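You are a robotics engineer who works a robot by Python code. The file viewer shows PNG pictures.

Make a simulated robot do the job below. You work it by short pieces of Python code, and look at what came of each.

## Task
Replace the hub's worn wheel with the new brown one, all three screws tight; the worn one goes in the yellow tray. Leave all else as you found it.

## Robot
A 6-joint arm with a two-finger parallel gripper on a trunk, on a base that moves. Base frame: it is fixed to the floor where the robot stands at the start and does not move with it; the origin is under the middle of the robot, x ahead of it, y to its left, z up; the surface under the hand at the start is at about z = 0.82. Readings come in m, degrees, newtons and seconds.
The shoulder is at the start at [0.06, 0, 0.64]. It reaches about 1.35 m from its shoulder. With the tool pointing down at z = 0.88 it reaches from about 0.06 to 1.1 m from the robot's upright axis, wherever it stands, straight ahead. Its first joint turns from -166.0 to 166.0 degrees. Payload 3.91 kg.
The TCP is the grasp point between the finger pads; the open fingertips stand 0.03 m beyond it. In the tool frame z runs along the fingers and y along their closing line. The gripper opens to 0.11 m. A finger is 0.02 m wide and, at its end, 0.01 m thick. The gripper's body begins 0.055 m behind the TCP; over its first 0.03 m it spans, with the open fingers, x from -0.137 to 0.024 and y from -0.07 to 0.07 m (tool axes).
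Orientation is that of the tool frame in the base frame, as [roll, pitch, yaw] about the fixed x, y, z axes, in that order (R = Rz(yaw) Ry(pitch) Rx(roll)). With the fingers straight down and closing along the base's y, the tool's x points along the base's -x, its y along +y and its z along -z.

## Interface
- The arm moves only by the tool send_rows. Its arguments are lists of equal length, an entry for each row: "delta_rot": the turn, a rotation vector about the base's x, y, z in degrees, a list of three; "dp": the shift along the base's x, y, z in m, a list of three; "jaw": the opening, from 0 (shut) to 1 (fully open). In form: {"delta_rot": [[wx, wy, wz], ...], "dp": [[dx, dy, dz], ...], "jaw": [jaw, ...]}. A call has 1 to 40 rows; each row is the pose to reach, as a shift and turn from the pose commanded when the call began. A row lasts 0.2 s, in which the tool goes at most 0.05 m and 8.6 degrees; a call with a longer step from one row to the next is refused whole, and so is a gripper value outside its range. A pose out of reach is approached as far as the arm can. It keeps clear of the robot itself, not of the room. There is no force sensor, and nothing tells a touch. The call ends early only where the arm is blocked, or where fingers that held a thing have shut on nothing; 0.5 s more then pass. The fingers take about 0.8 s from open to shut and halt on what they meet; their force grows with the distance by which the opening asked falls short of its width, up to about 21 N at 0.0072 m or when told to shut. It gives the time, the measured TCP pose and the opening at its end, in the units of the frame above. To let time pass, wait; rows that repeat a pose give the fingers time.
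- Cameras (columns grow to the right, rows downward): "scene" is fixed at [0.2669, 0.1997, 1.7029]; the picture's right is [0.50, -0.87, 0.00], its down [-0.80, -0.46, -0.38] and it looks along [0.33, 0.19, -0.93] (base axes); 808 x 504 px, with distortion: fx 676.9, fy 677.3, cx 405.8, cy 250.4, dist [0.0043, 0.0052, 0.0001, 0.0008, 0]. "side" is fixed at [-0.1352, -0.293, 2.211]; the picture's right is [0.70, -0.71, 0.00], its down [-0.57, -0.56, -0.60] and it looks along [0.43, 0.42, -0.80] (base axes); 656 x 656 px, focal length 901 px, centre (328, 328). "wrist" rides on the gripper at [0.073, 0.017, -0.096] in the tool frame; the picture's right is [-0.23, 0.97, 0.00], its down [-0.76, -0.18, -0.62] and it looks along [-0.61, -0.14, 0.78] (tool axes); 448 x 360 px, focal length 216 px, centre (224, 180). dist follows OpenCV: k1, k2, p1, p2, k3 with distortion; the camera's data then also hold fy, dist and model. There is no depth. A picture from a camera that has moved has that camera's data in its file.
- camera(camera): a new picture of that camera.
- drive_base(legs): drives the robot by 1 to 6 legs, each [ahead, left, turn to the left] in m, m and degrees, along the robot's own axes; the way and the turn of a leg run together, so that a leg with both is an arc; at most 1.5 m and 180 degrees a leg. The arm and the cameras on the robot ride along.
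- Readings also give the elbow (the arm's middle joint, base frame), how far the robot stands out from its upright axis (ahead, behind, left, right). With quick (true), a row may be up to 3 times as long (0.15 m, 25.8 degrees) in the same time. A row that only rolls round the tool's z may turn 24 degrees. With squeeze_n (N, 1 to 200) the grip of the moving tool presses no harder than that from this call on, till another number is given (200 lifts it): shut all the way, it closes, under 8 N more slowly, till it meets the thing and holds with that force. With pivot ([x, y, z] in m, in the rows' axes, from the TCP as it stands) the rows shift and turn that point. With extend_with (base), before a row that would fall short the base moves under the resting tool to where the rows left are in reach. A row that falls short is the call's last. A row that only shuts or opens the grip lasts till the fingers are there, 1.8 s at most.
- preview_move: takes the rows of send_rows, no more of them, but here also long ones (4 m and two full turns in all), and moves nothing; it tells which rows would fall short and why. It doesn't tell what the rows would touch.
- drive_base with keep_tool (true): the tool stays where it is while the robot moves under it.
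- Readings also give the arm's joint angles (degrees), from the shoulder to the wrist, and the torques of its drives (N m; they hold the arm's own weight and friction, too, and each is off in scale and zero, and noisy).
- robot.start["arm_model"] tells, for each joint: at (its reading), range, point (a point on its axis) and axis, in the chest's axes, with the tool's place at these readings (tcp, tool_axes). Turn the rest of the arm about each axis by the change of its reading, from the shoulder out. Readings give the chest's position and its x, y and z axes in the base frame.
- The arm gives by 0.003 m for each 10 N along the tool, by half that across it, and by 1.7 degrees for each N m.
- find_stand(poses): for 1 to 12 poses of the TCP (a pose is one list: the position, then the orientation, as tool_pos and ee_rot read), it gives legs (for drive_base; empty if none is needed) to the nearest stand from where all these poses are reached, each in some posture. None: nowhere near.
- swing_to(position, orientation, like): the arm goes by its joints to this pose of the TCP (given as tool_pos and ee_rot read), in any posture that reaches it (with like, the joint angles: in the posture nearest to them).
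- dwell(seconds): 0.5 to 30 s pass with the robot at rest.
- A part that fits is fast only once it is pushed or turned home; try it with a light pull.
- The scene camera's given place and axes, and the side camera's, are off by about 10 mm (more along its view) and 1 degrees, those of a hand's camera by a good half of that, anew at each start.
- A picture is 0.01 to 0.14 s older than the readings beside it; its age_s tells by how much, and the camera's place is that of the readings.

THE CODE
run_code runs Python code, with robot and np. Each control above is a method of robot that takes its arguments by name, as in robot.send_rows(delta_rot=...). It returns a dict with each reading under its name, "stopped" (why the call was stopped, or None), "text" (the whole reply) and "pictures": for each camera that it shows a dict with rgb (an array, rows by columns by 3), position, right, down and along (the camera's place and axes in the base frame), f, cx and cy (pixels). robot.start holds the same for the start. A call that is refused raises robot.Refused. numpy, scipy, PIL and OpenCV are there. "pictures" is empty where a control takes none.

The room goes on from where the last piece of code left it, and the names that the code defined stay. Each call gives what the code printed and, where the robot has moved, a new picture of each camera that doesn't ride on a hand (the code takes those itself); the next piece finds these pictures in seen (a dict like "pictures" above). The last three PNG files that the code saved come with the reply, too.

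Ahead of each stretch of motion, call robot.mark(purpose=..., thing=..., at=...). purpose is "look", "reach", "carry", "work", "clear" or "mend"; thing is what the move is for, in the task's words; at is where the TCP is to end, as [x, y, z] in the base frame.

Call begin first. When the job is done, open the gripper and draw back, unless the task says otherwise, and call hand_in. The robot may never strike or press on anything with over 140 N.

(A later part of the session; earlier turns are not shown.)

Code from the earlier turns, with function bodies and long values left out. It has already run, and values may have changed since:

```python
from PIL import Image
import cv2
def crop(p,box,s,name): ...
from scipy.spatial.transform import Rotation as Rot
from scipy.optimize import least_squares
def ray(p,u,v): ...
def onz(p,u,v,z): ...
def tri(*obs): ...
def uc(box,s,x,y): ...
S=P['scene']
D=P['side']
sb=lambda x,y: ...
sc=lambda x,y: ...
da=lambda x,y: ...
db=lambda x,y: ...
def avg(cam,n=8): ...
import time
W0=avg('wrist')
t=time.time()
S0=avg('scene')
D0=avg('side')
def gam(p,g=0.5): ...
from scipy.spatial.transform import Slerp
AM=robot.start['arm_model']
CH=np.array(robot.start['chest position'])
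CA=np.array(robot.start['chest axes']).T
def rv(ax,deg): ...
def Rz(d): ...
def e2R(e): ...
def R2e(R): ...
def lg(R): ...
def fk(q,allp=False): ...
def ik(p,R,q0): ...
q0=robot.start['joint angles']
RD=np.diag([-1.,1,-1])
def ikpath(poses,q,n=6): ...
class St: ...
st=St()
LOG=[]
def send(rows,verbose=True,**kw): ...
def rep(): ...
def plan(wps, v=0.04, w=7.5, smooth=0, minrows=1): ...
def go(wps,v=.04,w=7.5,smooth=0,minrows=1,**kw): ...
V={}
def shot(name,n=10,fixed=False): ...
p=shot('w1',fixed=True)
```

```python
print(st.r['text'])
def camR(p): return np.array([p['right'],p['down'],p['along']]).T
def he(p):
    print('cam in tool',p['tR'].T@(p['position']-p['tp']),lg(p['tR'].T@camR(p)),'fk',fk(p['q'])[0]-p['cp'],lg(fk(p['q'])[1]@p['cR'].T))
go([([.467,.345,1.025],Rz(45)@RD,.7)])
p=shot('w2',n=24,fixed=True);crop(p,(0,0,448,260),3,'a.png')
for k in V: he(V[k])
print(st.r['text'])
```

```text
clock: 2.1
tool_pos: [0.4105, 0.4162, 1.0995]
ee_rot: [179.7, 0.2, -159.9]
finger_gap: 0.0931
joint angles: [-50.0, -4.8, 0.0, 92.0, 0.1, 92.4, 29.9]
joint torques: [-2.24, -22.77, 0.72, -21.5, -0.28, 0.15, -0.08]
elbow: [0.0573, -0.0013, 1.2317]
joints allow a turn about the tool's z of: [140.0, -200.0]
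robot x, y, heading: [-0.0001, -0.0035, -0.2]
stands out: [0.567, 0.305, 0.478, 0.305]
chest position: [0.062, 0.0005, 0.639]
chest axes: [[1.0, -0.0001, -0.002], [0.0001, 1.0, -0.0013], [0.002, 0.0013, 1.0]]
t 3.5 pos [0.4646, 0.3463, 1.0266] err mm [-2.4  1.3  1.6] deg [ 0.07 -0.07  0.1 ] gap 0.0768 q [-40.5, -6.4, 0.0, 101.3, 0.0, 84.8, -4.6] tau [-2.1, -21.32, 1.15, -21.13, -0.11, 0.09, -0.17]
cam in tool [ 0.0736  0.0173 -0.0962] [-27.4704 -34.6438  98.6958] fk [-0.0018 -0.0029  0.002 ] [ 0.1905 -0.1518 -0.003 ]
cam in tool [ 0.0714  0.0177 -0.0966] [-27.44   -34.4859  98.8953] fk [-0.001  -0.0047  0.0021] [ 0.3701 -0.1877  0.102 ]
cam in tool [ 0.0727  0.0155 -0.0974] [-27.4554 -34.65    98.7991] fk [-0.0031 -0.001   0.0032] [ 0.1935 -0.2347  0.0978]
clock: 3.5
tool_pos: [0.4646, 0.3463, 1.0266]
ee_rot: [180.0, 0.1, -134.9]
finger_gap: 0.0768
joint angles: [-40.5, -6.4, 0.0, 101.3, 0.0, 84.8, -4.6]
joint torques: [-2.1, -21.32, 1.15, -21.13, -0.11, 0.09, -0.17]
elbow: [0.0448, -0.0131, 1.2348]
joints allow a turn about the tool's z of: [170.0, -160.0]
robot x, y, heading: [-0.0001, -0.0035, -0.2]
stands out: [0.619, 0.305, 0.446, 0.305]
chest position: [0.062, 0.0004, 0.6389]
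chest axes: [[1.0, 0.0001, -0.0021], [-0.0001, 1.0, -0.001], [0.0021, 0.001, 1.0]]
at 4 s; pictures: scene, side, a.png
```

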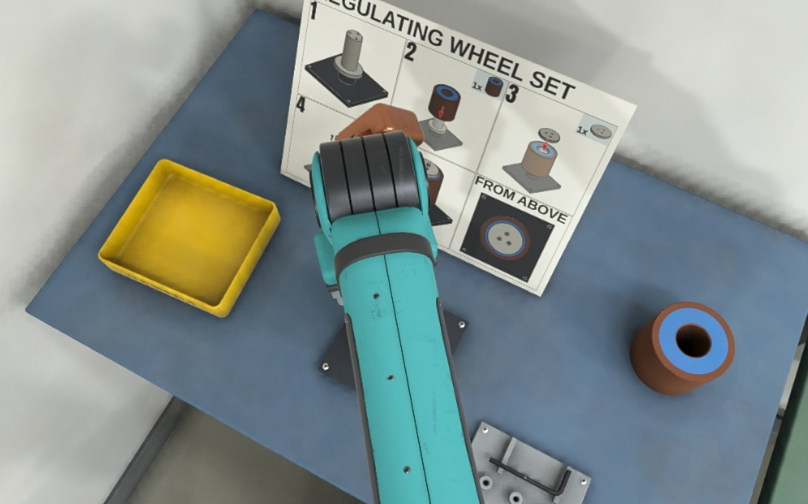

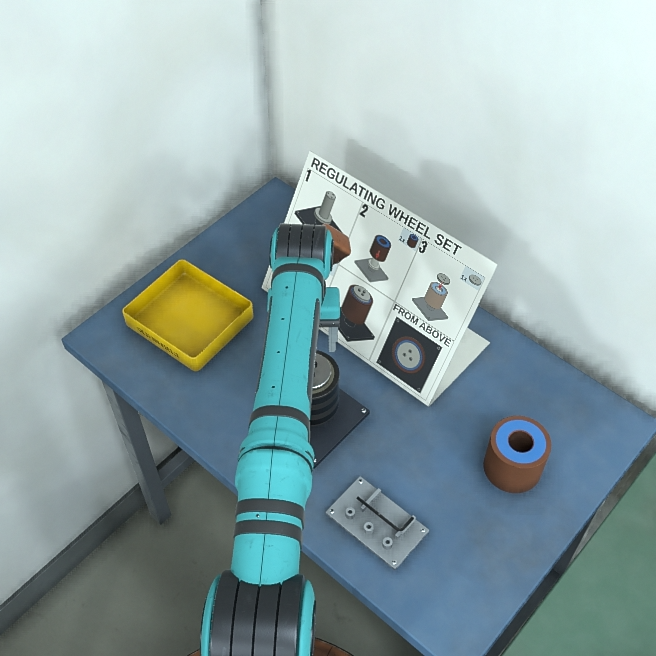

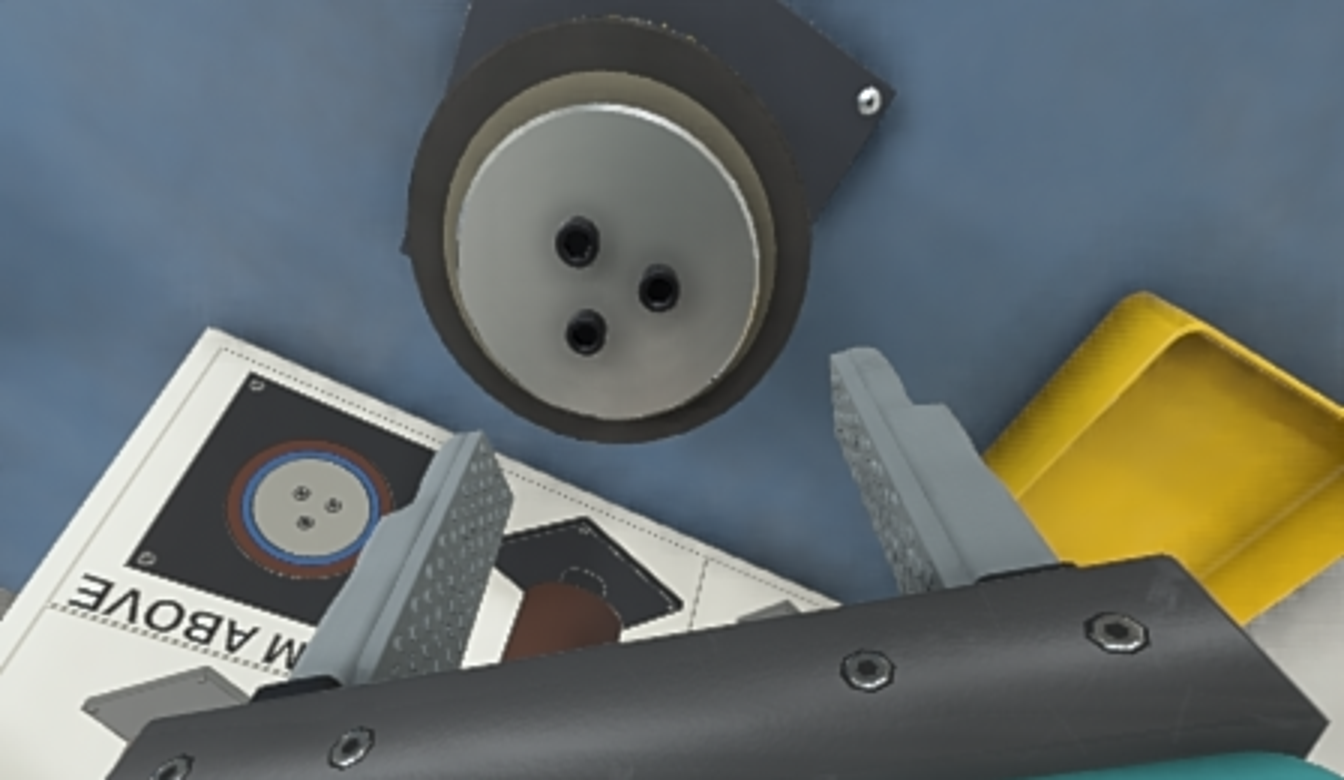

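```python
def proj(p,X):
    X=np.atleast_2d(X)-np.array(p['position']);c=X@camR(p);x=c[:,0]/c[:,2];y=c[:,1]/c[:,2]
    if 'dist' in p:
        k1,k2,p1,p2,k3=p['dist'];r2=x*x+y*y;f=1+k1*r2+k2*r2*r2
        x,y=x*f+2*p1*x*y+p2*(r2+2*x*x),y*f+p1*(r2+2*y*y)+2*p2*x*y
    return np.c_[p['cx']+p['f']*x,p['cy']+p.get('fy',p['f'])*y]
def rect(p,c,half,n=1000,ex=(1,0,0),ey=(0,1,0),interp=cv2.INTER_CUBIC):
    g=(np.arange(n)+.5)/n*2*half-half;A,B=np.meshgrid(g,-g)
    X=np.array(c)+A.reshape(-1,1)*np.array(ex)+B.reshape(-1,1)*np.array(ey)
    uv=proj(p,X).reshape(n,n,2).astype(np.float32)
    return cv2.remap(p['f32'],uv[...,0],uv[...,1],interp)
def sv(a,name,lo=0,hi=255,g=1): Image.fromarray((255*np.clip((a-lo)/(hi-lo),0,1)**g).astype(np.uint8)).save(name)
p=V['w2'];c=onz(p,202,97,.975);print(c)
sv(rect(p,c,.02),'a.png',0,70)
for k,i in (('w0',None),('w1',0),('w2',1)):
    r=robot.start if i is None else LOG[i][2]
    CH=np.array(r['chest position']); CA=np.array(r['chest axes']).T
    a,B=fk(r['joint angles']);print(B.T@(V[k]['position']-a),lg(B.T@camR(V[k])))
```

```text
[0.4504 0.3182 0.975 ]
[ 0.0715  0.0205 -0.0944] [-27.2023 -34.6932  98.6437]
[ 0.0696  0.0186 -0.0939] [-27.3456 -34.42    98.9029]
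[ 0.0699  0.0172 -0.096 ] [-27.2524 -34.5037  98.8301]
at 4 s; pictures: a.png
```

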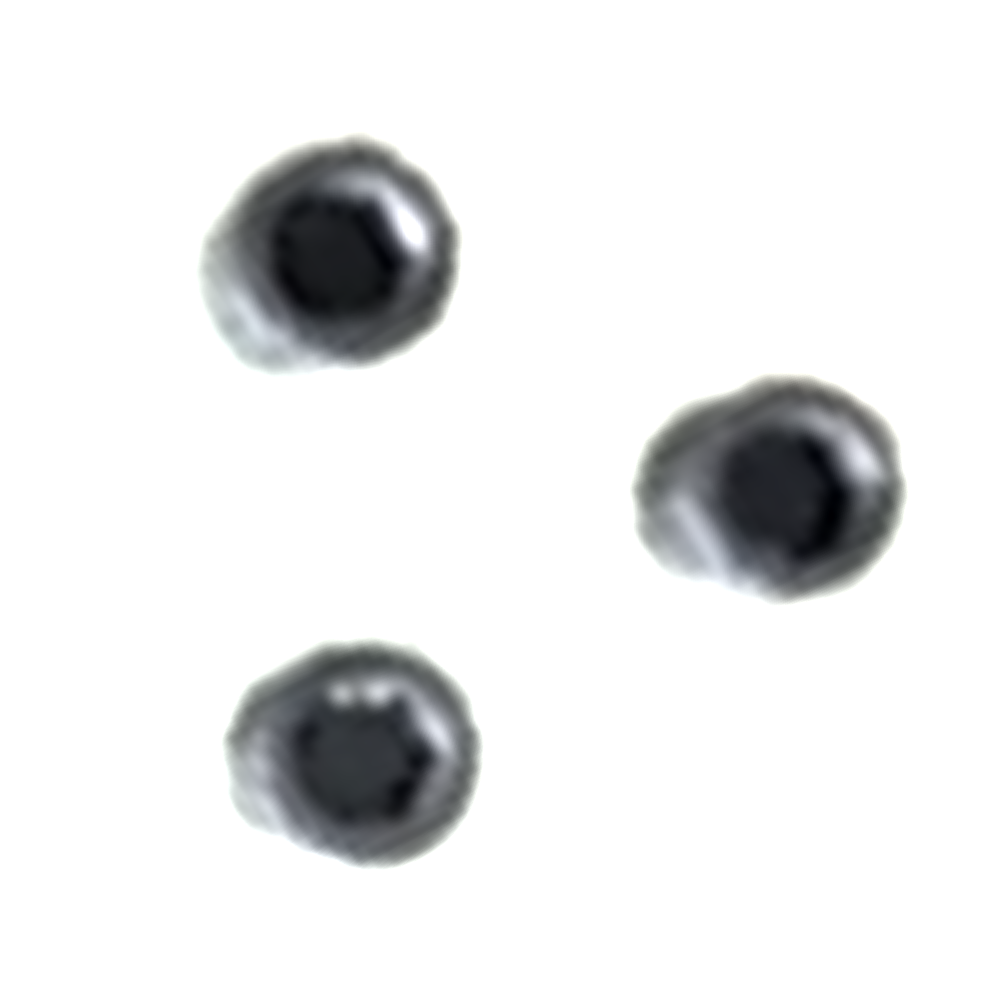

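```python
Ry=lambda d:rv([0,1,0],d)
go([([.42,.215,1.02],Ry(-12)@Rz(72)@RD,.5)])
p=shot('w3',fixed=True);crop(p,(0,0,448,260),3,'a.png')
Rp=Rz(2.7)@Ry(-30)@Rz(90)@RD
go([([.358,.118,.905],Rp,.22)])
p=shot('w4',n=16,fixed=True);crop(p,(0,0,448,260),3,'b.png')
```

```text
t 5.0 pos [0.421, 0.212, 1.0216] err mm [ 1.  -3.   1.6] deg [-0.01  0.24  0.15] gap 0.0552 q [-33.6, -20.8, 0.0, 114.1, -6.7, 76.8, -37.4] tau [-2.43, -5.58, 1.3, -22.17, -0.15, -0.04, -0.15]
t 7.4 pos [0.3566, 0.1162, 0.908] err mm [-1.4 -1.8  3. ] deg [-0.01  0.2   0.1 ] gap 0.0241 q [-30.1, -37.3, 0.0, 137.7, -16.4, 53.9, -56.0] tau [-1.34, 11.88, 1.35, -22.66, -0.29, -0.6, -0.07]
at 7 s; pictures: scene, side, a.png, b.png
```

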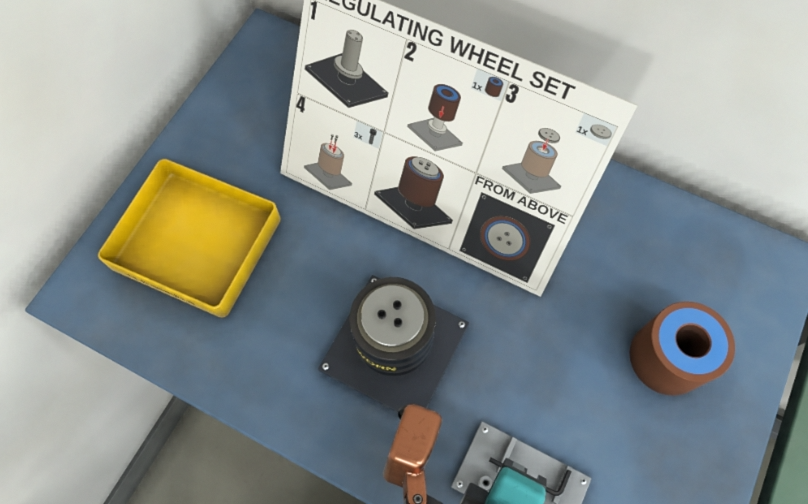

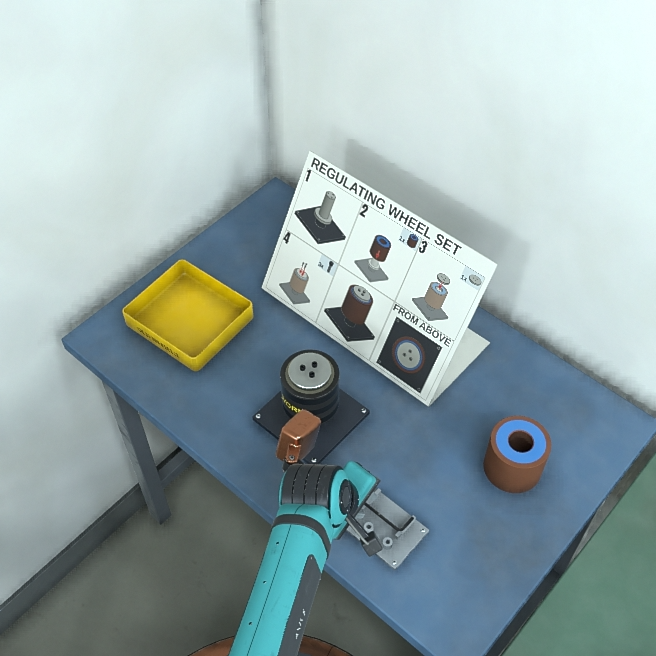

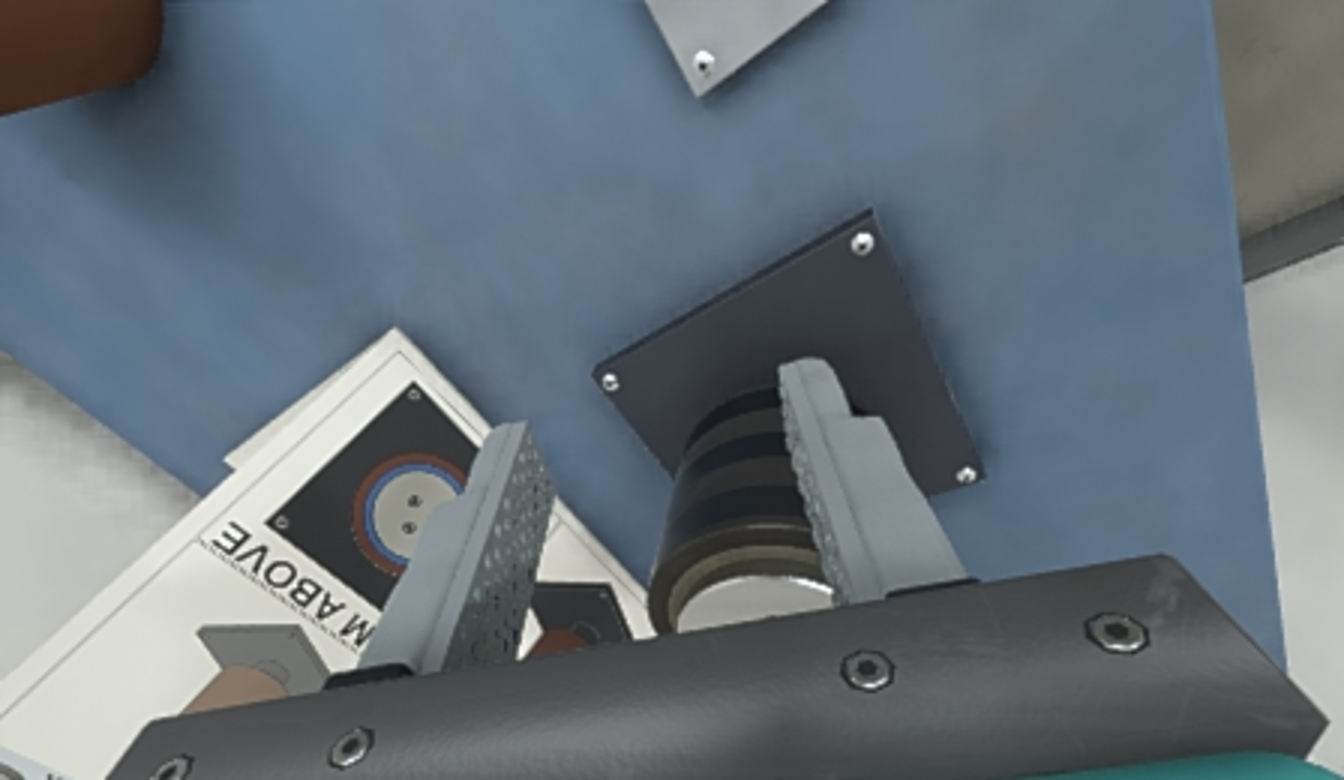

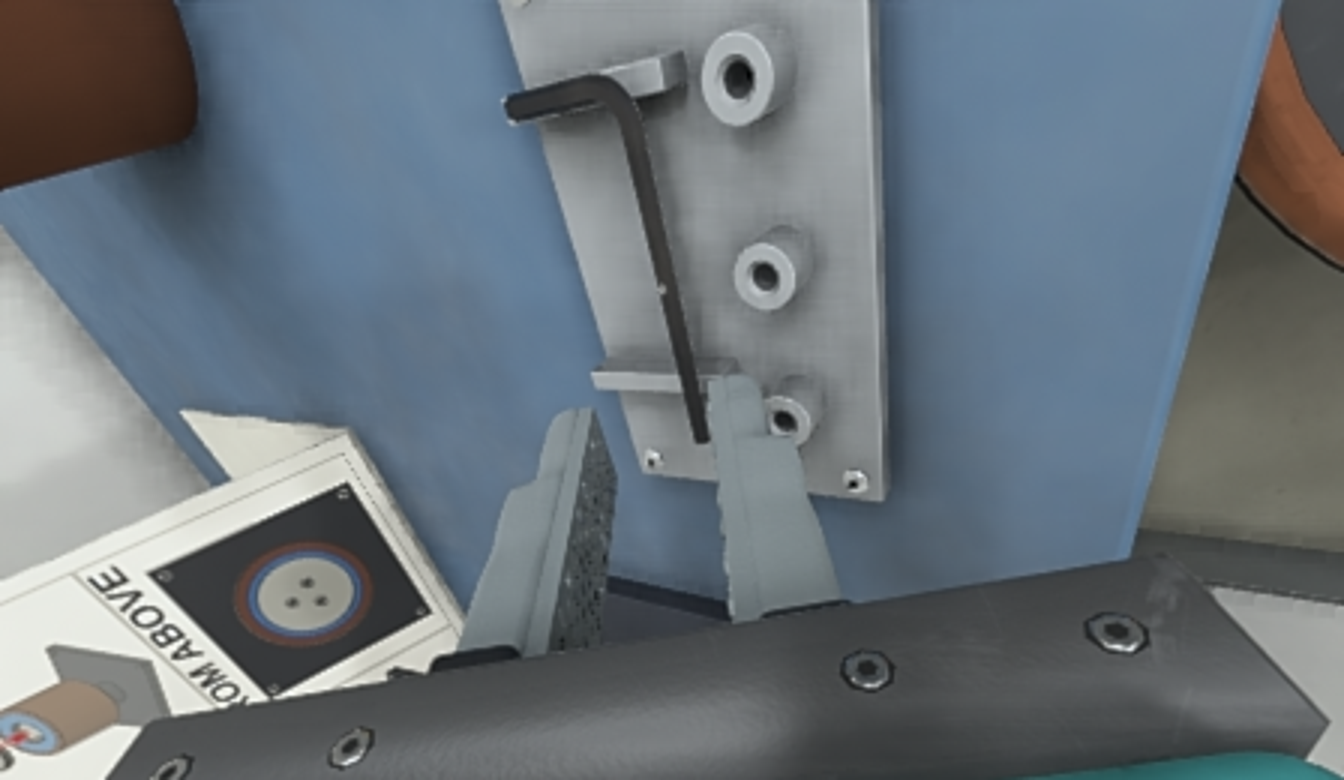

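```python
from PIL import ImageDraw
V['S']=S0;V['D']=D0
t3=lambda x,y:uc((0,0),3,x,y); w5=lambda x,y:uc((0,90),5,x,y)
O={}
def add(v,f,**k):
    for n,(x,y) in k.items(): O[(v,n)]=np.array(f(x,y),float)
idn=lambda x,y:(x,y)
add('S',sc,kb1=(320,152),kb2=(119,590),kb3=(1110,565),o1=(328,582),o2=(567,711),kc1=(296,89),kc2=(48,617),kc3=(1171,546),dot=(643,540))
add('S',sb,hb1=(102,463),hb2=(465,655),hb3=(647,295),s1=(326,255),s2=(388,217),s3=(392,287),br=(963,186),bq=(911,129))
add('S',idn,bl=(280.5,173))
add('D',da,kb1=(408,138),kb2=(153,406),kb3=(970,580),o1=(316,421),o2=(484,556),o3=(654,693),kc1=(408,98),kc2=(96,427),kc3=(1031,589),kc4=(722,937),dot=(576,437))
add('D',db,hb1=(105,642),hb2=(551,992),hb3=(951,595),s1=(461,256),s2=(556,229),s3=(535,310))
add('D',idn,br=(429,405),bl=(262,288))
add('w0',w5,o1=(251,203),o2=(171,225),o3=(95,248),kc2=(306,113),kc1=(445,302),kc4=(10,210),hb1=(845,118),hb2=(550,201),hb4=(966,383))
add('w1',t3,hb2=(317,102),hb1=(604,128),hb4=(600,387),kb1=(152,143),kc1=(179,164),s3=(361,355),s1=(420,359),s2=(399,402),br=(290,479),bl=(891,512),bq=(320,499))
add('w2',t3,hb1=(870,101),s3=(577,243),s1=(659,290),s2=(586,334),br=(209,326),bq=(251,372))
add('w3',t3,kb1=(703,66),kc1=(698,97),hb2=(862,245),hb3=(610,384),hb1=(966,477),br=(396,326),bq=(413,381))
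add('w4',t3,o3=(738,78),o2=(765,276),o1=(785,420),kb1=(652,461),kb2=(854,483),kc2=(883,501),br=(346,429),bq=(346,481),dot=(661,289))
def montage(keys,name,pred=None,h=7,s=11,cols=8):
    n=(2*h+1)*s;im=Image.new('RGB',(cols*(n+2),((len(keys)-1)//cols+1)*(n+2)));d=ImageDraw.Draw(im)
    for i,k in enumerate(keys):
        u,v=O[k];g=(np.arange(n)+.5)/s-h-.5;A,B=np.meshgrid(g+u,g+v)
        a=cv2.remap(V[k[0]]['f32'],A.astype(np.float32),B.astype(np.float32),cv2.INTER_CUBIC)
        x0=(i%cols)*(n+2);y0=(i//cols)*(n+2)
        im.paste(Image.fromarray((255*np.clip(a/255,0,1)**.7).astype(np.uint8)),(x0,y0))
        cx,cy=x0+n/2,y0+n/2;d.ellipse([cx-2,cy-2,cx+2,cy+2],fill=(255,0,0));d.text((x0+2,y0+2),'%s %s'%k,fill=(255,255,0))
        if pred: q=(pred[k]-O[k])*s;d.ellipse([cx+q[0]-2,cy+q[1]-2,cx+q[0]+2,cy+q[1]+2],fill=(0,255,0))
    im.save(name)
# finger tip corners: L = tool -y finger, R = tool +y finger; n = near (+x), f = far (-x)
add('w0',lambda x,y:uc((40,125),8,x,y),Ln=(786,186),Lf=(887,354))
add('w0',lambda x,y:uc((290,95),8,x,y),Rn=(107,143),Rf=(107,362))
add('w1',t3,Ln=(451,438),Lf=(483,501),Rn=(868,346),Rf=(872,428))
add('w2',t3,Ln=(483,430),Lf=(514,495),Rn=(830,354),Rf=(834,435))
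add('w3',t3,Ln=(527,421),Lf=(555,487),Rn=(779,365),Rf=(785,444))
add('w4',t3,Ln=(592,407),Lf=(617,476),Rn=(708,380))
ks=list(O);montage(ks[:48],'a.png');montage(ks[48:],'b.png')
crop(gam(V['w4'],.6),(155,5,275,155),8,'c.png')
```

```text
at 7 s; pictures: a.png, b.png, c.png
```

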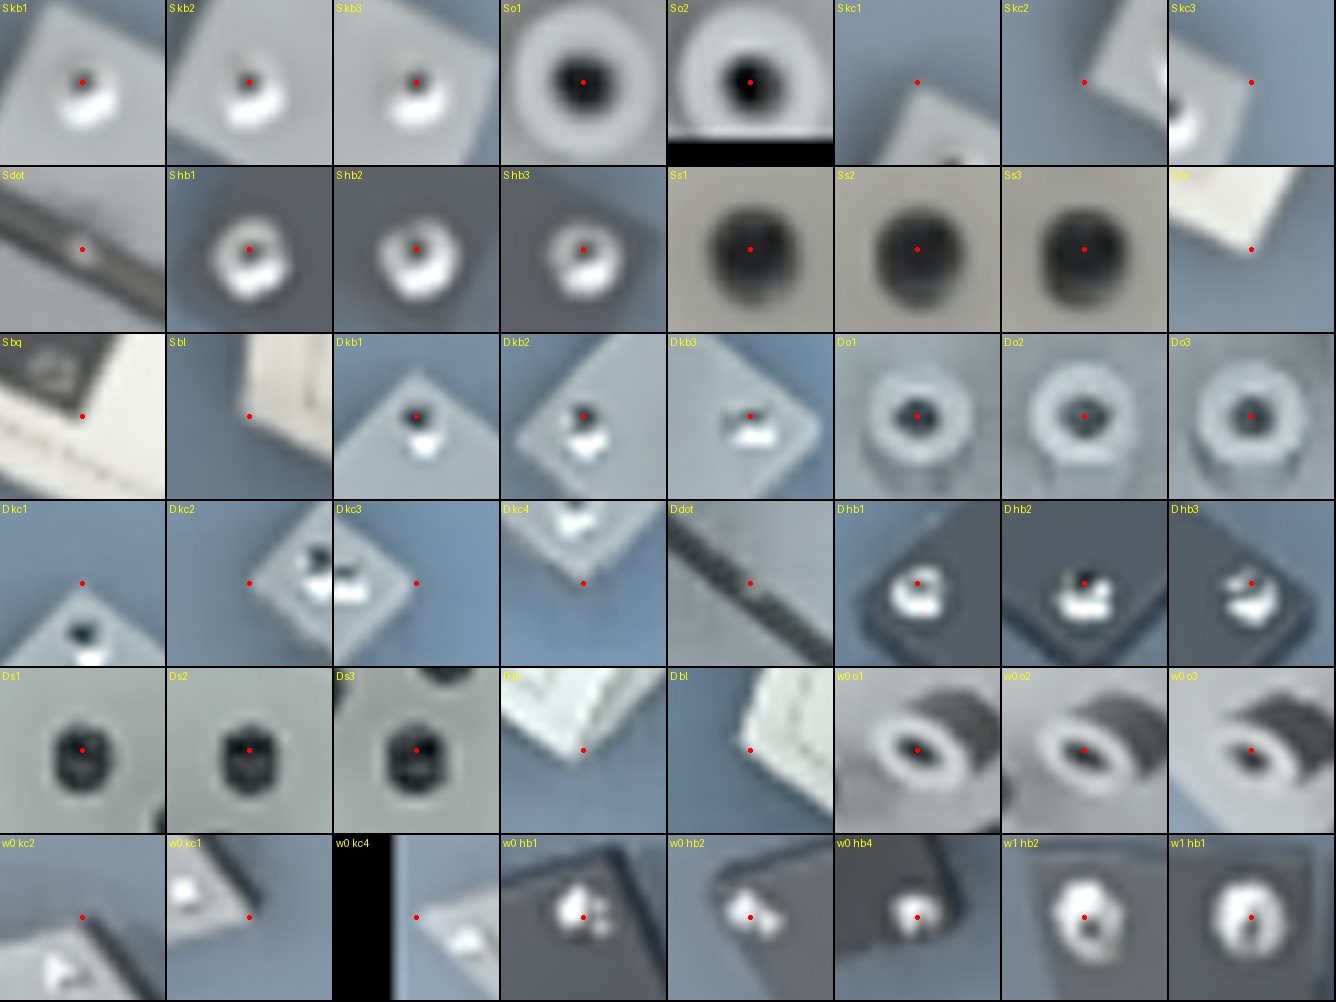

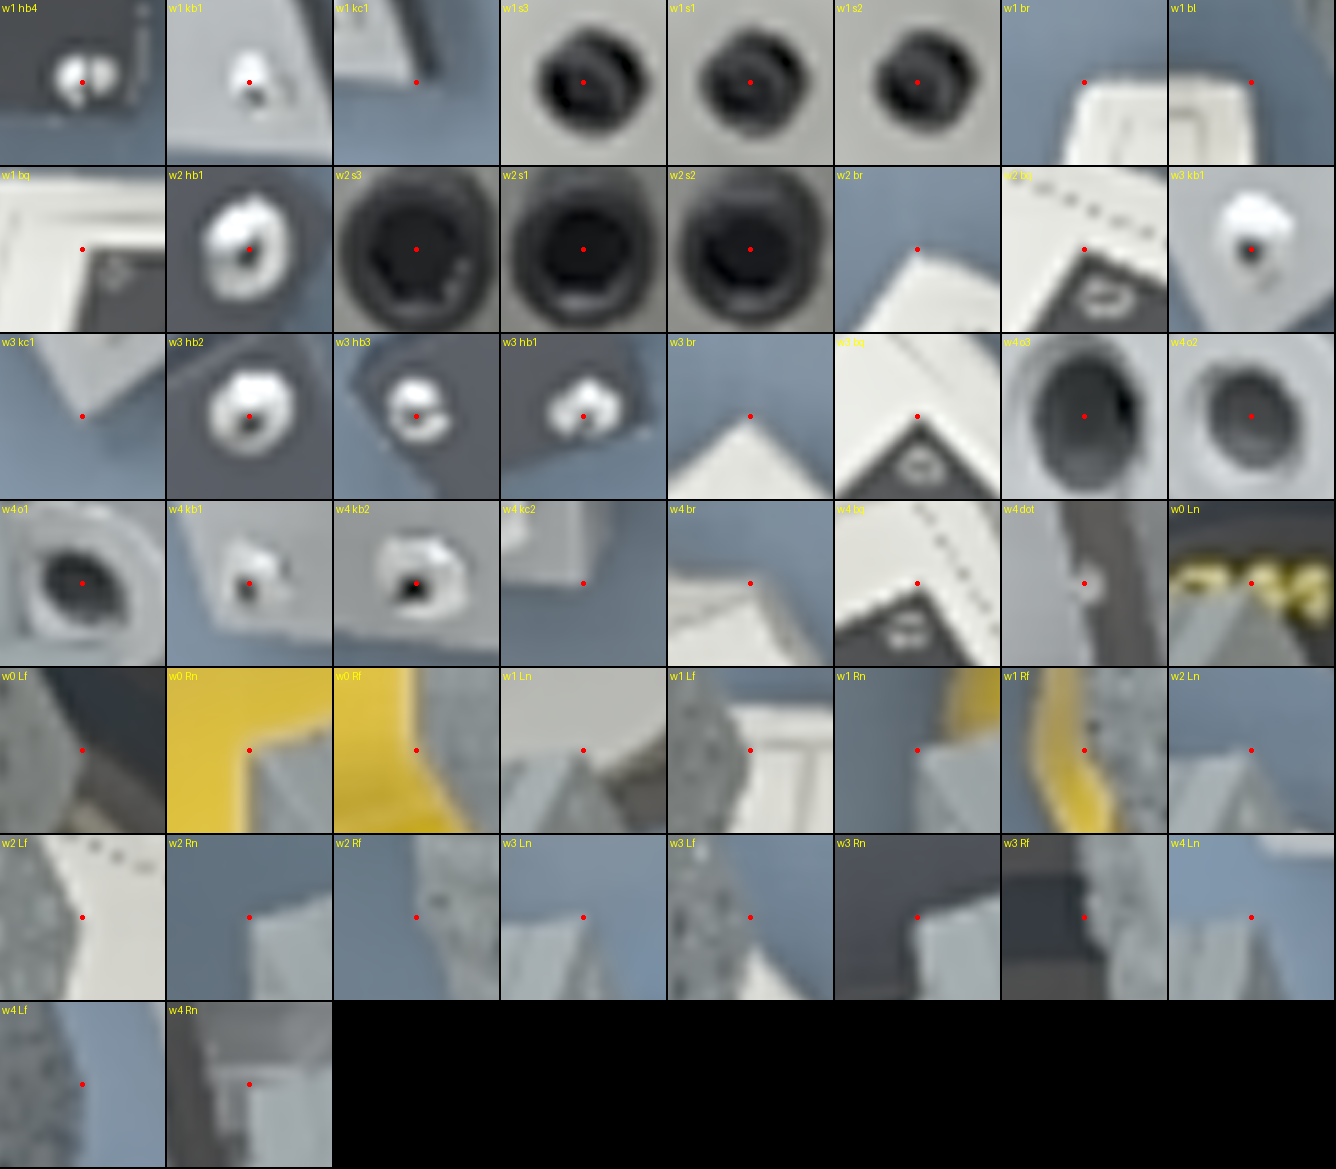

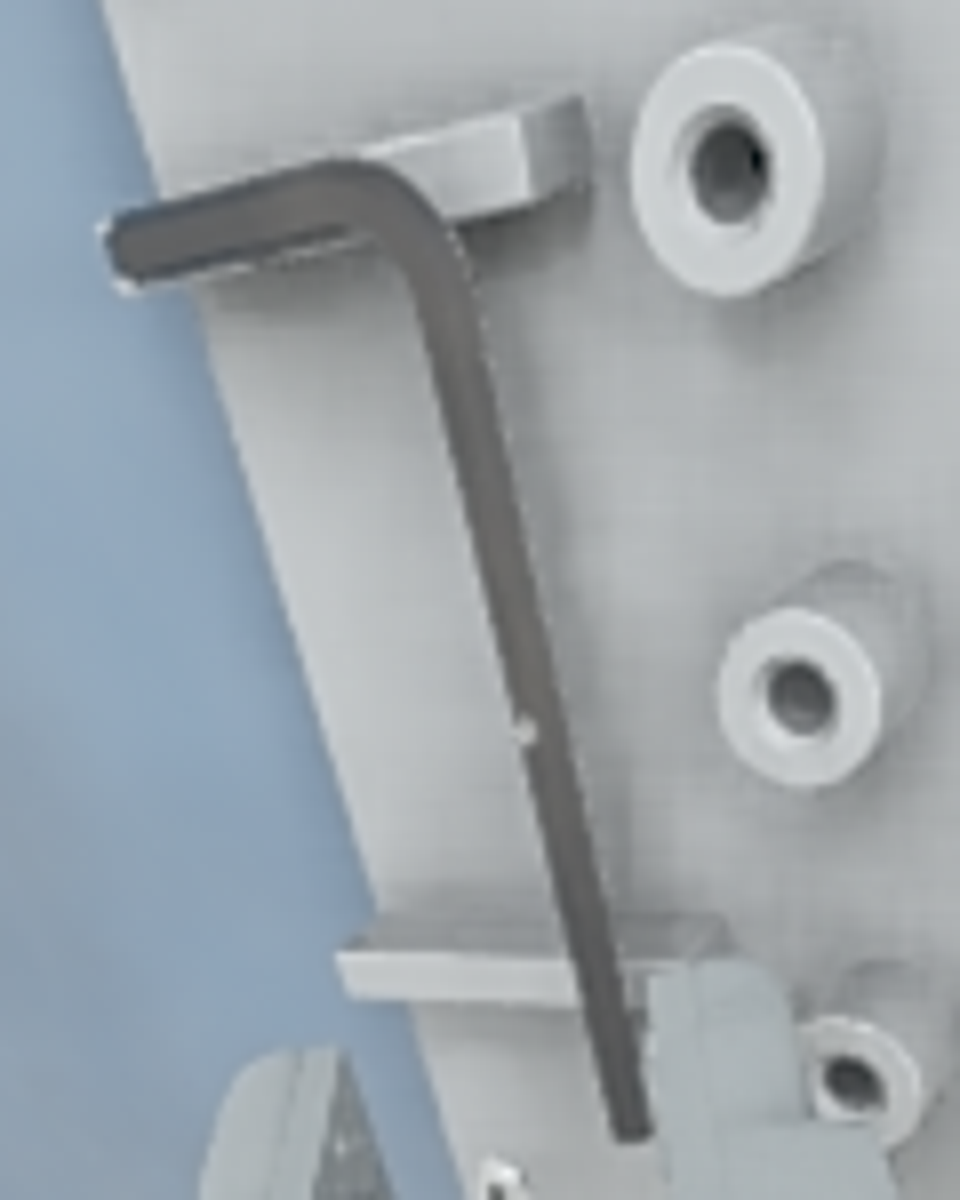

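```python
for k,d in {('w1','hb2'):(6,10),('w1','hb1'):(0,8),('w1','hb4'):(3,5),('w1','kb1'):(5,12),('w2','hb1'):(-2,5),('w3','hb2'):(0,6),('w3','hb1'):(2,6),('w4','kb1'):(-3,6),('w4','kb2'):(-4,6),('w4','br'):(4,10),('w4','bq'):(4,0),('w4','o1'):(2,5),('w4','o2'):(3,2),('D','br'):(-10,10),('D','bl'):(-10,0),('S','bl'):(-8,0),('w0','o3'):(-2,4),('w0','o2'):(2,3),('w4','Rn'):(0,-12),('w1','s3'):(0,2),('w1','s1'):(-3,3),('w1','s2'):(2,2),('w2','s2'):(-3,0),('S','kc2'):(3,0),('w3','br'):(-3,2)}.items(): O[k]=O[k]+np.array(d)/11
for k in [('w3','Rf'),('w0','hb1'),('w0','hb2'),('w0','hb4')]: O.pop(k)
wv=[k for k in V if k[0]=='w']
HE0p=np.mean([V[k]['tR'].T@(V[k]['position']-V[k]['tp']) for k in wv],0);HE0R=Rot.from_matrix([V[k]['tR'].T@camR(V[k]) for k in wv]).mean().as_matrix();print(HE0p)
HE0p=np.array([.073,.017,-.096])
ex=lambda v:Rot.from_rotvec(np.radians(v)).as_matrix()
def mk(p,pos,R):
    q=dict(p);q['position']=pos;q['right'],q['down'],q['along']=R.T
    if 'dist' not in p and p['cx']%1==0: q['cx']=p['cx']-.5;q['cy']=p['cy']-.5
    return q
def orth(M): return Rot.from_matrix(M).as_matrix()
def meas(p):
    R2=orth(camR(p))@HE0R.T;p2=p['position']-R2@HE0p
    return (p['tp']+p2)/2,Rot.from_matrix([p['tR'],R2]).mean().as_matrix()
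for k in wv: a,B=meas(V[k]);print(k,(a-V[k]['cp'])*1e3,lg(B@V[k]['cR'].T),(2*a-V[k]['tp']-V[k]['cp'])*1e3)
FING=('Ln','Lf','Rn','Rf')
def BA(levels):
    global HEp,HER,PT,C,TP,OFF,FW
    wv=[k for k in V if k[0]=='w' and any(o[0]==k for o in O)]
    names=sorted({n for v,n in O if n not in FING});X0={}
    for n in names:
        ob=[(V[v],*O[(v,m)]) for v,m in O if m==n];X0[n]=tri(*ob)[0] if len(ob)>1 else onz(*ob[0],.835)
    def un(x):
        hp=HE0p+x[:3]*1e-3;hR=ex(x[3:6])@HE0R;C={};TP={}
        for i,k in enumerate('SD'): y=x[6+6*i:12+6*i];C[k]=mk(V[k],V[k]['position']+y[:3]*1e-3,ex(y[3:])@orth(camR(V[k])))
        for i,k in enumerate(wv):
            y=x[26+6*i:32+6*i];tp=V[k]['cp']+y[:3]*1e-3;tR=ex(y[3:])@V[k]['cR'];TP[k]=(tp,tR);C[k]=mk(V[k],tp+tR@hp,tR@hR)
        o=26+6*len(wv);return hp,hR,C,TP,{n:X0[n]+x[o+3*i:o+3*i+3]*1e-3 for i,n in enumerate(names)}
    def f(x,show=False):
        hp,hR,C,TP,X=un(x);r=[x[:3]/5,x[3:6]/.6,x[6:9]/12,x[9:12],x[12:15]/12,x[15:18],x[18:21]/2,x[21:24]/.3,[x[24]/1,x[25]/1.]]
        for i,k in enumerate(wv):
            y=x[26+6*i:32+6*i];a,B=V[k].setdefault('meas',meas(V[k]))
            r+=[(y[:3]-x[18:21])/.6,(y[3:]-x[21:24])/.15,(TP[k][0]-a)/.0008,lg(TP[k][1]@B.T)/.08]
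        for (v,n),uv in O.items():
            Y=X[n] if n not in FING else TP[v][0]+TP[v][1]@np.array([(1 if n[1]=='n' else -1)*(.01+x[24]*1e-3),(1 if n[0]=='R' else -1)*V[v]['gap']/2,.03+x[25]*1e-3])
            e=proj(C[v],Y)[0]-uv;r.append(e/.35)
            if show and np.abs(e).max()>.6: print(v,n,e)
        for L in levels: z=np.array([X[n][2] for n in L]);r.append((z-z.mean())/.0002)
        return np.concatenate(r)
    s=least_squares(f,np.zeros(26+6*len(wv)+3*len(names)),loss='soft_l1',f_scale=2,max_nfev=25);x=s.x;f(x,True)
    sd=np.sqrt(np.diag(np.linalg.inv(s.jac.T@s.jac)))
    HEp,HER,C,TP,PT=un(x);OFF=x[18:24];FW=x[24:26]
    print('cost',s.cost,'he',x[:6],sd[:6],'\nS',x[6:12],'D',x[12:18],'\noff',OFF,'finger',FW,sd[24:26])
    for i,k in enumerate(wv): print(k,x[26+6*i:32+6*i])
    for n in names: print(n,PT[n])
LEV=[['o1','o2','o3'],['kb1','kb2','kb3'],['kc1','kc2','kc3','kc4'],['hb1','hb2','hb3','hb4'],['s1','s2','s3'],['br','bl']]
t=time.time();BA(LEV);print(time.time()-t)
```

```text
[ 0.0722  0.0172 -0.097 ]
w0 [-0.236   0.1701  0.1369] [-0.0372 -0.0192  0.0521] [-0.472   0.3402  0.2737]
w1 [ 1.0418 -3.1816 -0.2747] [ 0.3704 -0.0375  0.085 ] [ 1.5836 -2.5631 -0.0493]
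w2 [-1.7102  0.8535  2.3398] [ 0.0627 -0.099   0.1029] [-1.0204  0.407   3.0795]
w3 [ 0.9725 -2.5412  3.1962] [-0.0023  0.2029  0.1396] [ 0.9451 -2.0824  4.7923]
w4 [-2.1768 -0.9541  2.5056] [-0.0099  0.2634  0.0653] [-2.9536 -0.1083  2.0113]
w1 bl [-0.7432 -0.1115]
w1 bq [ 0.6707 -0.2323]
w0 Lf [-0.6698  0.4644]
w0 Rf [-0.1441 -0.6568]
w1 Ln [-0.6533 -0.5366]
w1 Lf [-0.2548  0.6398]
w4 Ln [ 1.3772 -0.6383]
w4 Lf [ 0.7817 -0.023 ]
w4 Rn [-1.1235  1.7555]
cost 85.93112343181238 he [-3.9298  0.5273 -3.1926 -0.379   0.1265 -0.4768] [0.3123 0.3215 0.9547 0.1041 0.1275 0.0934] 
S [ 0.124  -9.2546  4.8252  0.3147  0.0779  0.5351] D [ 8.3266 -9.1181 -8.7486  0.3128  0.1691  0.2743] 
off [-0.3859 -1.0985  1.5623  0.0901  0.048   0.0829] finger [-0.6171 -0.0366] [0.085  0.8904]
w0 [-0.328  -0.3884  0.707   0.0748  0.0071  0.0676]
w1 [ 0.4965 -2.1241  0.074   0.3095  0.0008  0.0942]
w2 [-1.4304  0.5518  1.8451  0.1103 -0.0418  0.0769]
w3 [ 0.8079 -2.0245  2.7104 -0.0038  0.1029  0.1079]
w4 [-1.6245 -1.2642  2.3472  0.018   0.1938  0.0885]
bl [0.5918 0.6051 0.8217]
bq [0.6192 0.2106 0.8337]
br [0.6141 0.1859 0.8217]
dot [0.3888 0.1004 0.8437]
hb1 [0.3825 0.3867 0.8315]
hb2 [0.3893 0.2533 0.8315]
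hb3 [0.5226 0.2603 0.8315]
hb4 [0.5165 0.3936 0.8315]
kb1 [0.4173 0.169  0.8284]
kb2 [0.344  0.1649 0.8284]
kb3 [0.4241 0.0354 0.8284]
kc1 [0.4245 0.1765 0.8248]
kc2 [0.3356 0.1719 0.8247]
kc3 [0.432  0.0276 0.8247]
kc4 [0.3435 0.0228 0.8248]
o1 [0.3595 0.1383 0.8394]
o2 [0.3616 0.0987 0.8394]
o3 [0.3637 0.0591 0.8394]
s1 [0.4463 0.3332 0.9709]
s2 [0.4648 0.3237 0.9709]
s3 [0.4474 0.3123 0.9709]
10.41216230392456
at 7 s; pictures: none, as the robot has not moved
```

```python
def BA(levels,sc_=(.9,.18),sm=(.8,.08),verbose=True):
    global HEp,HER,PT,C,TP,OFF,FW
    wv=[k for k in V if k[0]=='w' and any(o[0]==k for o in O)]
    names=sorted({n for v,n in O if n not in FING});X0={}
    for n in names:
        ob=[(V[v],*O[(v,m)]) for v,m in O if m==n];X0[n]=PT[n] if n in PT else (tri(*ob)[0] if len(ob)>1 else onz(*ob[0],.835))
    for k in wv: V[k]['meas']=meas(V[k])
    def un(x):
        hp=HE0p+x[:3]*1e-3;hR=ex(x[3:6])@HE0R;C={};TP={}
        for i,k in enumerate('SD'): y=x[6+6*i:12+6*i];C[k]=mk(V[k],V[k]['position']+y[:3]*1e-3,ex(y[3:])@orth(camR(V[k])))
        for i,k in enumerate(wv):
            y=x[27+6*i:33+6*i];tp=V[k]['cp']+y[:3]*1e-3;tR=ex(y[3:])@V[k]['cR'];TP[k]=(tp,tR);C[k]=mk(V[k],tp+tR@hp,tR@hR)
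        o=27+6*len(wv);return hp,hR,C,TP,{n:X0[n]+x[o+3*i:o+3*i+3]*1e-3 for i,n in enumerate(names)}
    def f(x,show=False):
        hp,hR,C,TP,X=un(x);r=[x[:3]/5,x[3:6]/.6,x[6:9]/12,x[9:12],x[12:15]/12,x[15:18],x[18:21]/2,x[21:24]/.3,x[24:27]/1.]
        for i,k in enumerate(wv):
            y=x[27+6*i:33+6*i];a,B=V[k]['meas']
            r+=[(y[:3]-x[18:21])/sc_[0],(y[3:]-x[21:24])/sc_[1],(TP[k][0]-a)*1e3/sm[0],lg(TP[k][1]@B.T)/sm[1]]
        for (v,n),uv in O.items():
            Y=X[n] if n not in FING else TP[v][0]+TP[v][1]@np.array([(1 if n[1]=='n' else -1)*(.01+x[24]*1e-3),(1 if n[0]=='R' else -1)*(V[v]['gap']/2+x[26]*1e-3),.03+x[25]*1e-3])
            e=proj(C[v],Y)[0]-uv;r.append(e/.3)
            if show and np.abs(e).max()>.6: print(v,n,e)
        for L in levels: z=np.array([X[n][2] for n in L]);r.append((z-z.mean())/.0002)
        return np.concatenate(r)
    s=least_squares(f,np.zeros(27+6*len(wv)+3*len(names)),loss='soft_l1',f_scale=2,max_nfev=25);x=s.x;f(x,verbose)
    sd=np.sqrt(np.diag(np.linalg.inv(s.jac.T@s.jac)))
    HEp,HER,C,TP,PT=un(x);OFF=x[18:24];FW=x[24:27]
    print('cost',s.cost,'he',x[:6],sd[:6],'\nS',x[6:12],'D',x[12:18],'\noff',OFF,'finger',FW,sd[24:27])
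    for i,k in enumerate(wv): print(k,x[27+6*i:33+6*i])
    if verbose:
        for n in names: print(n,PT[n])
BA(LEV,(.3,.1),(5,1),False);BA(LEV,(5,1),(.3,.05),False);BA(LEV)
```

```text
cost 84.61862340352221 he [-2.1898  1.4206 -6.5558 -0.2004  0.042  -0.3969] [0.44   0.4153 1.1006 0.1343 0.146  0.1019] 
S [ -1.1467 -15.43     8.6186   0.7434   0.041    0.5728] D [  4.6885 -21.8508 -13.7533   0.834   -0.0092   0.3667] 
off [-0.2395 -0.0845  0.7656  0.3799 -0.1102  0.1321] finger [-0.3935 -0.5891  1.0136] [0.0847 0.9487 0.1521]
w0 [-0.2697 -0.069   0.7203  0.4216 -0.0623  0.1245]
w1 [ 0.1053 -0.2799  0.3184  0.4536 -0.1412  0.1349]
w2 [-0.5379  1.1233  0.9846  0.45   -0.0693  0.08  ]
w3 [ 0.0746 -0.6451  0.936   0.1753 -0.294   0.1257]
w4 [-0.5636 -0.0437  0.8167  0.3826 -0.039   0.2142]
cost 59.89780365984717 he [-2.2752  1.1561 -5.4435 -0.318   0.0894 -0.3807] [0.3611 0.2399 1.0275 0.0737 0.0987 0.0738] 
S [-4.2113 -7.7581  8.0991  0.1611 -0.098   0.4194] D [ 1.408  -6.8513 -1.4345  0.145   0.0689  0.1407] 
off [-0.1837 -0.4942  0.6947  0.0274  0.0192  0.027 ] finger [-0.4012  0.654   1.022 ] [0.0851 0.8558 0.1521]
w0 [-0.2339  0.216   0.0554 -0.0066 -0.0135  0.0558]
w1 [ 1.032  -3.0979 -0.4553  0.3726 -0.0136  0.0952]
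w2 [-1.7122  0.7652  2.2559  0.0754 -0.0933  0.0888]
w3 [ 0.9467 -2.2972  3.3374  0.0173  0.1947  0.1335]
w4 [-2.1354 -1.2258  2.6943 -0.0127  0.2363  0.0619]
w1 bq [ 0.6396 -0.1208]
w0 Rf [-0.4209 -0.644 ]
w1 Lf [-0.0663  0.6036]
w1 Rf [-0.0185 -0.6347]
w2 Rf [ 0.6701 -0.6067]
w4 Rn [0.0142 1.4867]
cost 73.27486757653092 he [-2.2623  1.1771 -5.9075 -0.2947  0.0832 -0.4073] [0.3944 0.3161 1.0579 0.0997 0.1216 0.0871] 
S [-3.0638 -9.0091  8.8878  0.2339 -0.0249  0.4709] D [  2.7345 -10.0504  -2.8056   0.2616   0.0824   0.2109] 
off [-0.3672 -1.0623  1.5185  0.0866  0.0529  0.0819] finger [-0.3971  0.1636  1.0166] [0.0849 0.8967 0.1527]
w0 [-0.2999 -0.102   0.2999  0.0612  0.0072  0.0656]
w1 [ 0.8429 -2.5061 -0.4187  0.3251 -0.0007  0.0958]
w2 [-1.5121  0.7006  1.9902  0.1045 -0.0561  0.0727]
w3 [ 0.7778 -2.0808  3.1076  0.0007  0.1381  0.1162]
w4 [-1.8525 -1.3687  2.6657  0.0077  0.2034  0.0886]
bl [0.5912 0.6045 0.824 ]
bq [0.6185 0.2093 0.836 ]
br [0.6134 0.1844 0.824 ]
dot [0.3875 0.099  0.8454]
hb1 [0.3814 0.386  0.8335]
hb2 [0.3881 0.2524 0.8335]
hb3 [0.5218 0.2593 0.8336]
hb4 [0.5157 0.3926 0.8335]
kb1 [0.4161 0.1678 0.8303]
kb2 [0.3425 0.1637 0.8303]
kb3 [0.4228 0.0338 0.8303]
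kc1 [0.4234 0.1753 0.8266]
kc2 [0.3341 0.1708 0.8265]
kc3 [0.4308 0.0259 0.8265]
kc4 [0.3419 0.0212 0.8266]
o1 [0.3581 0.1371 0.8411]
o2 [0.3601 0.0973 0.8411]
o3 [0.3622 0.0574 0.8411]
s1 [0.445  0.3326 0.9734]
s2 [0.4635 0.323  0.9734]
s3 [0.4461 0.3116 0.9734]
at 7 s; pictures: none, as the robot has not moved
```

```python
def toolcam(p): return mk(p,HEp,HER)
def grid(a,c,half,name,step=.005,lo=0,hi=255,g=1,lab=(0,1)):
    im=Image.fromarray((255*np.clip((a-lo)/(hi-lo),0,1)**g).astype(np.uint8));d=ImageDraw.Draw(im);n=im.width
    xs=np.arange(np.ceil((c[lab[0]]-half)/step),np.floor((c[lab[0]]+half)/step)+1)*step;ys=np.arange(np.ceil((c[lab[1]]-half)/step),np.floor((c[lab[1]]+half)/step)+1)*step
    for x in xs:
        u=(x-c[lab[0]]+half)/2/half*n;d.text((u-8,2),'%.0f'%(x*1e3),fill=(255,0,0))
        for y in ys: v=(c[lab[1]]+half-y)/2/half*n;d.line([u-2,v,u+2,v],fill=(255,0,0));d.line([u,v-2,u,v+2],fill=(255,0,0))
    for y in ys: v=(c[lab[1]]+half-y)/2/half*n;d.text((2,v-5),'%.0f'%(y*1e3),fill=(255,0,0))
    if name: im.save(name)
    return im
c=[.39,.10,.844]
grid(rect(C['w4'],c,.06,1200),c,.06,'a.png',g=.7)
grid(rect(C['S'],c,.06,1200),c,.06,'b.png',g=.7)
c=[.0096,0,.01]
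grid(rect(toolcam(V['w3']),c,.05,1000,(0,1,0),(0,0,1)),c,.05,'c.png',lab=(1,2))
```

```text
at 7 s; pictures: a.png, b.png, c.png
```

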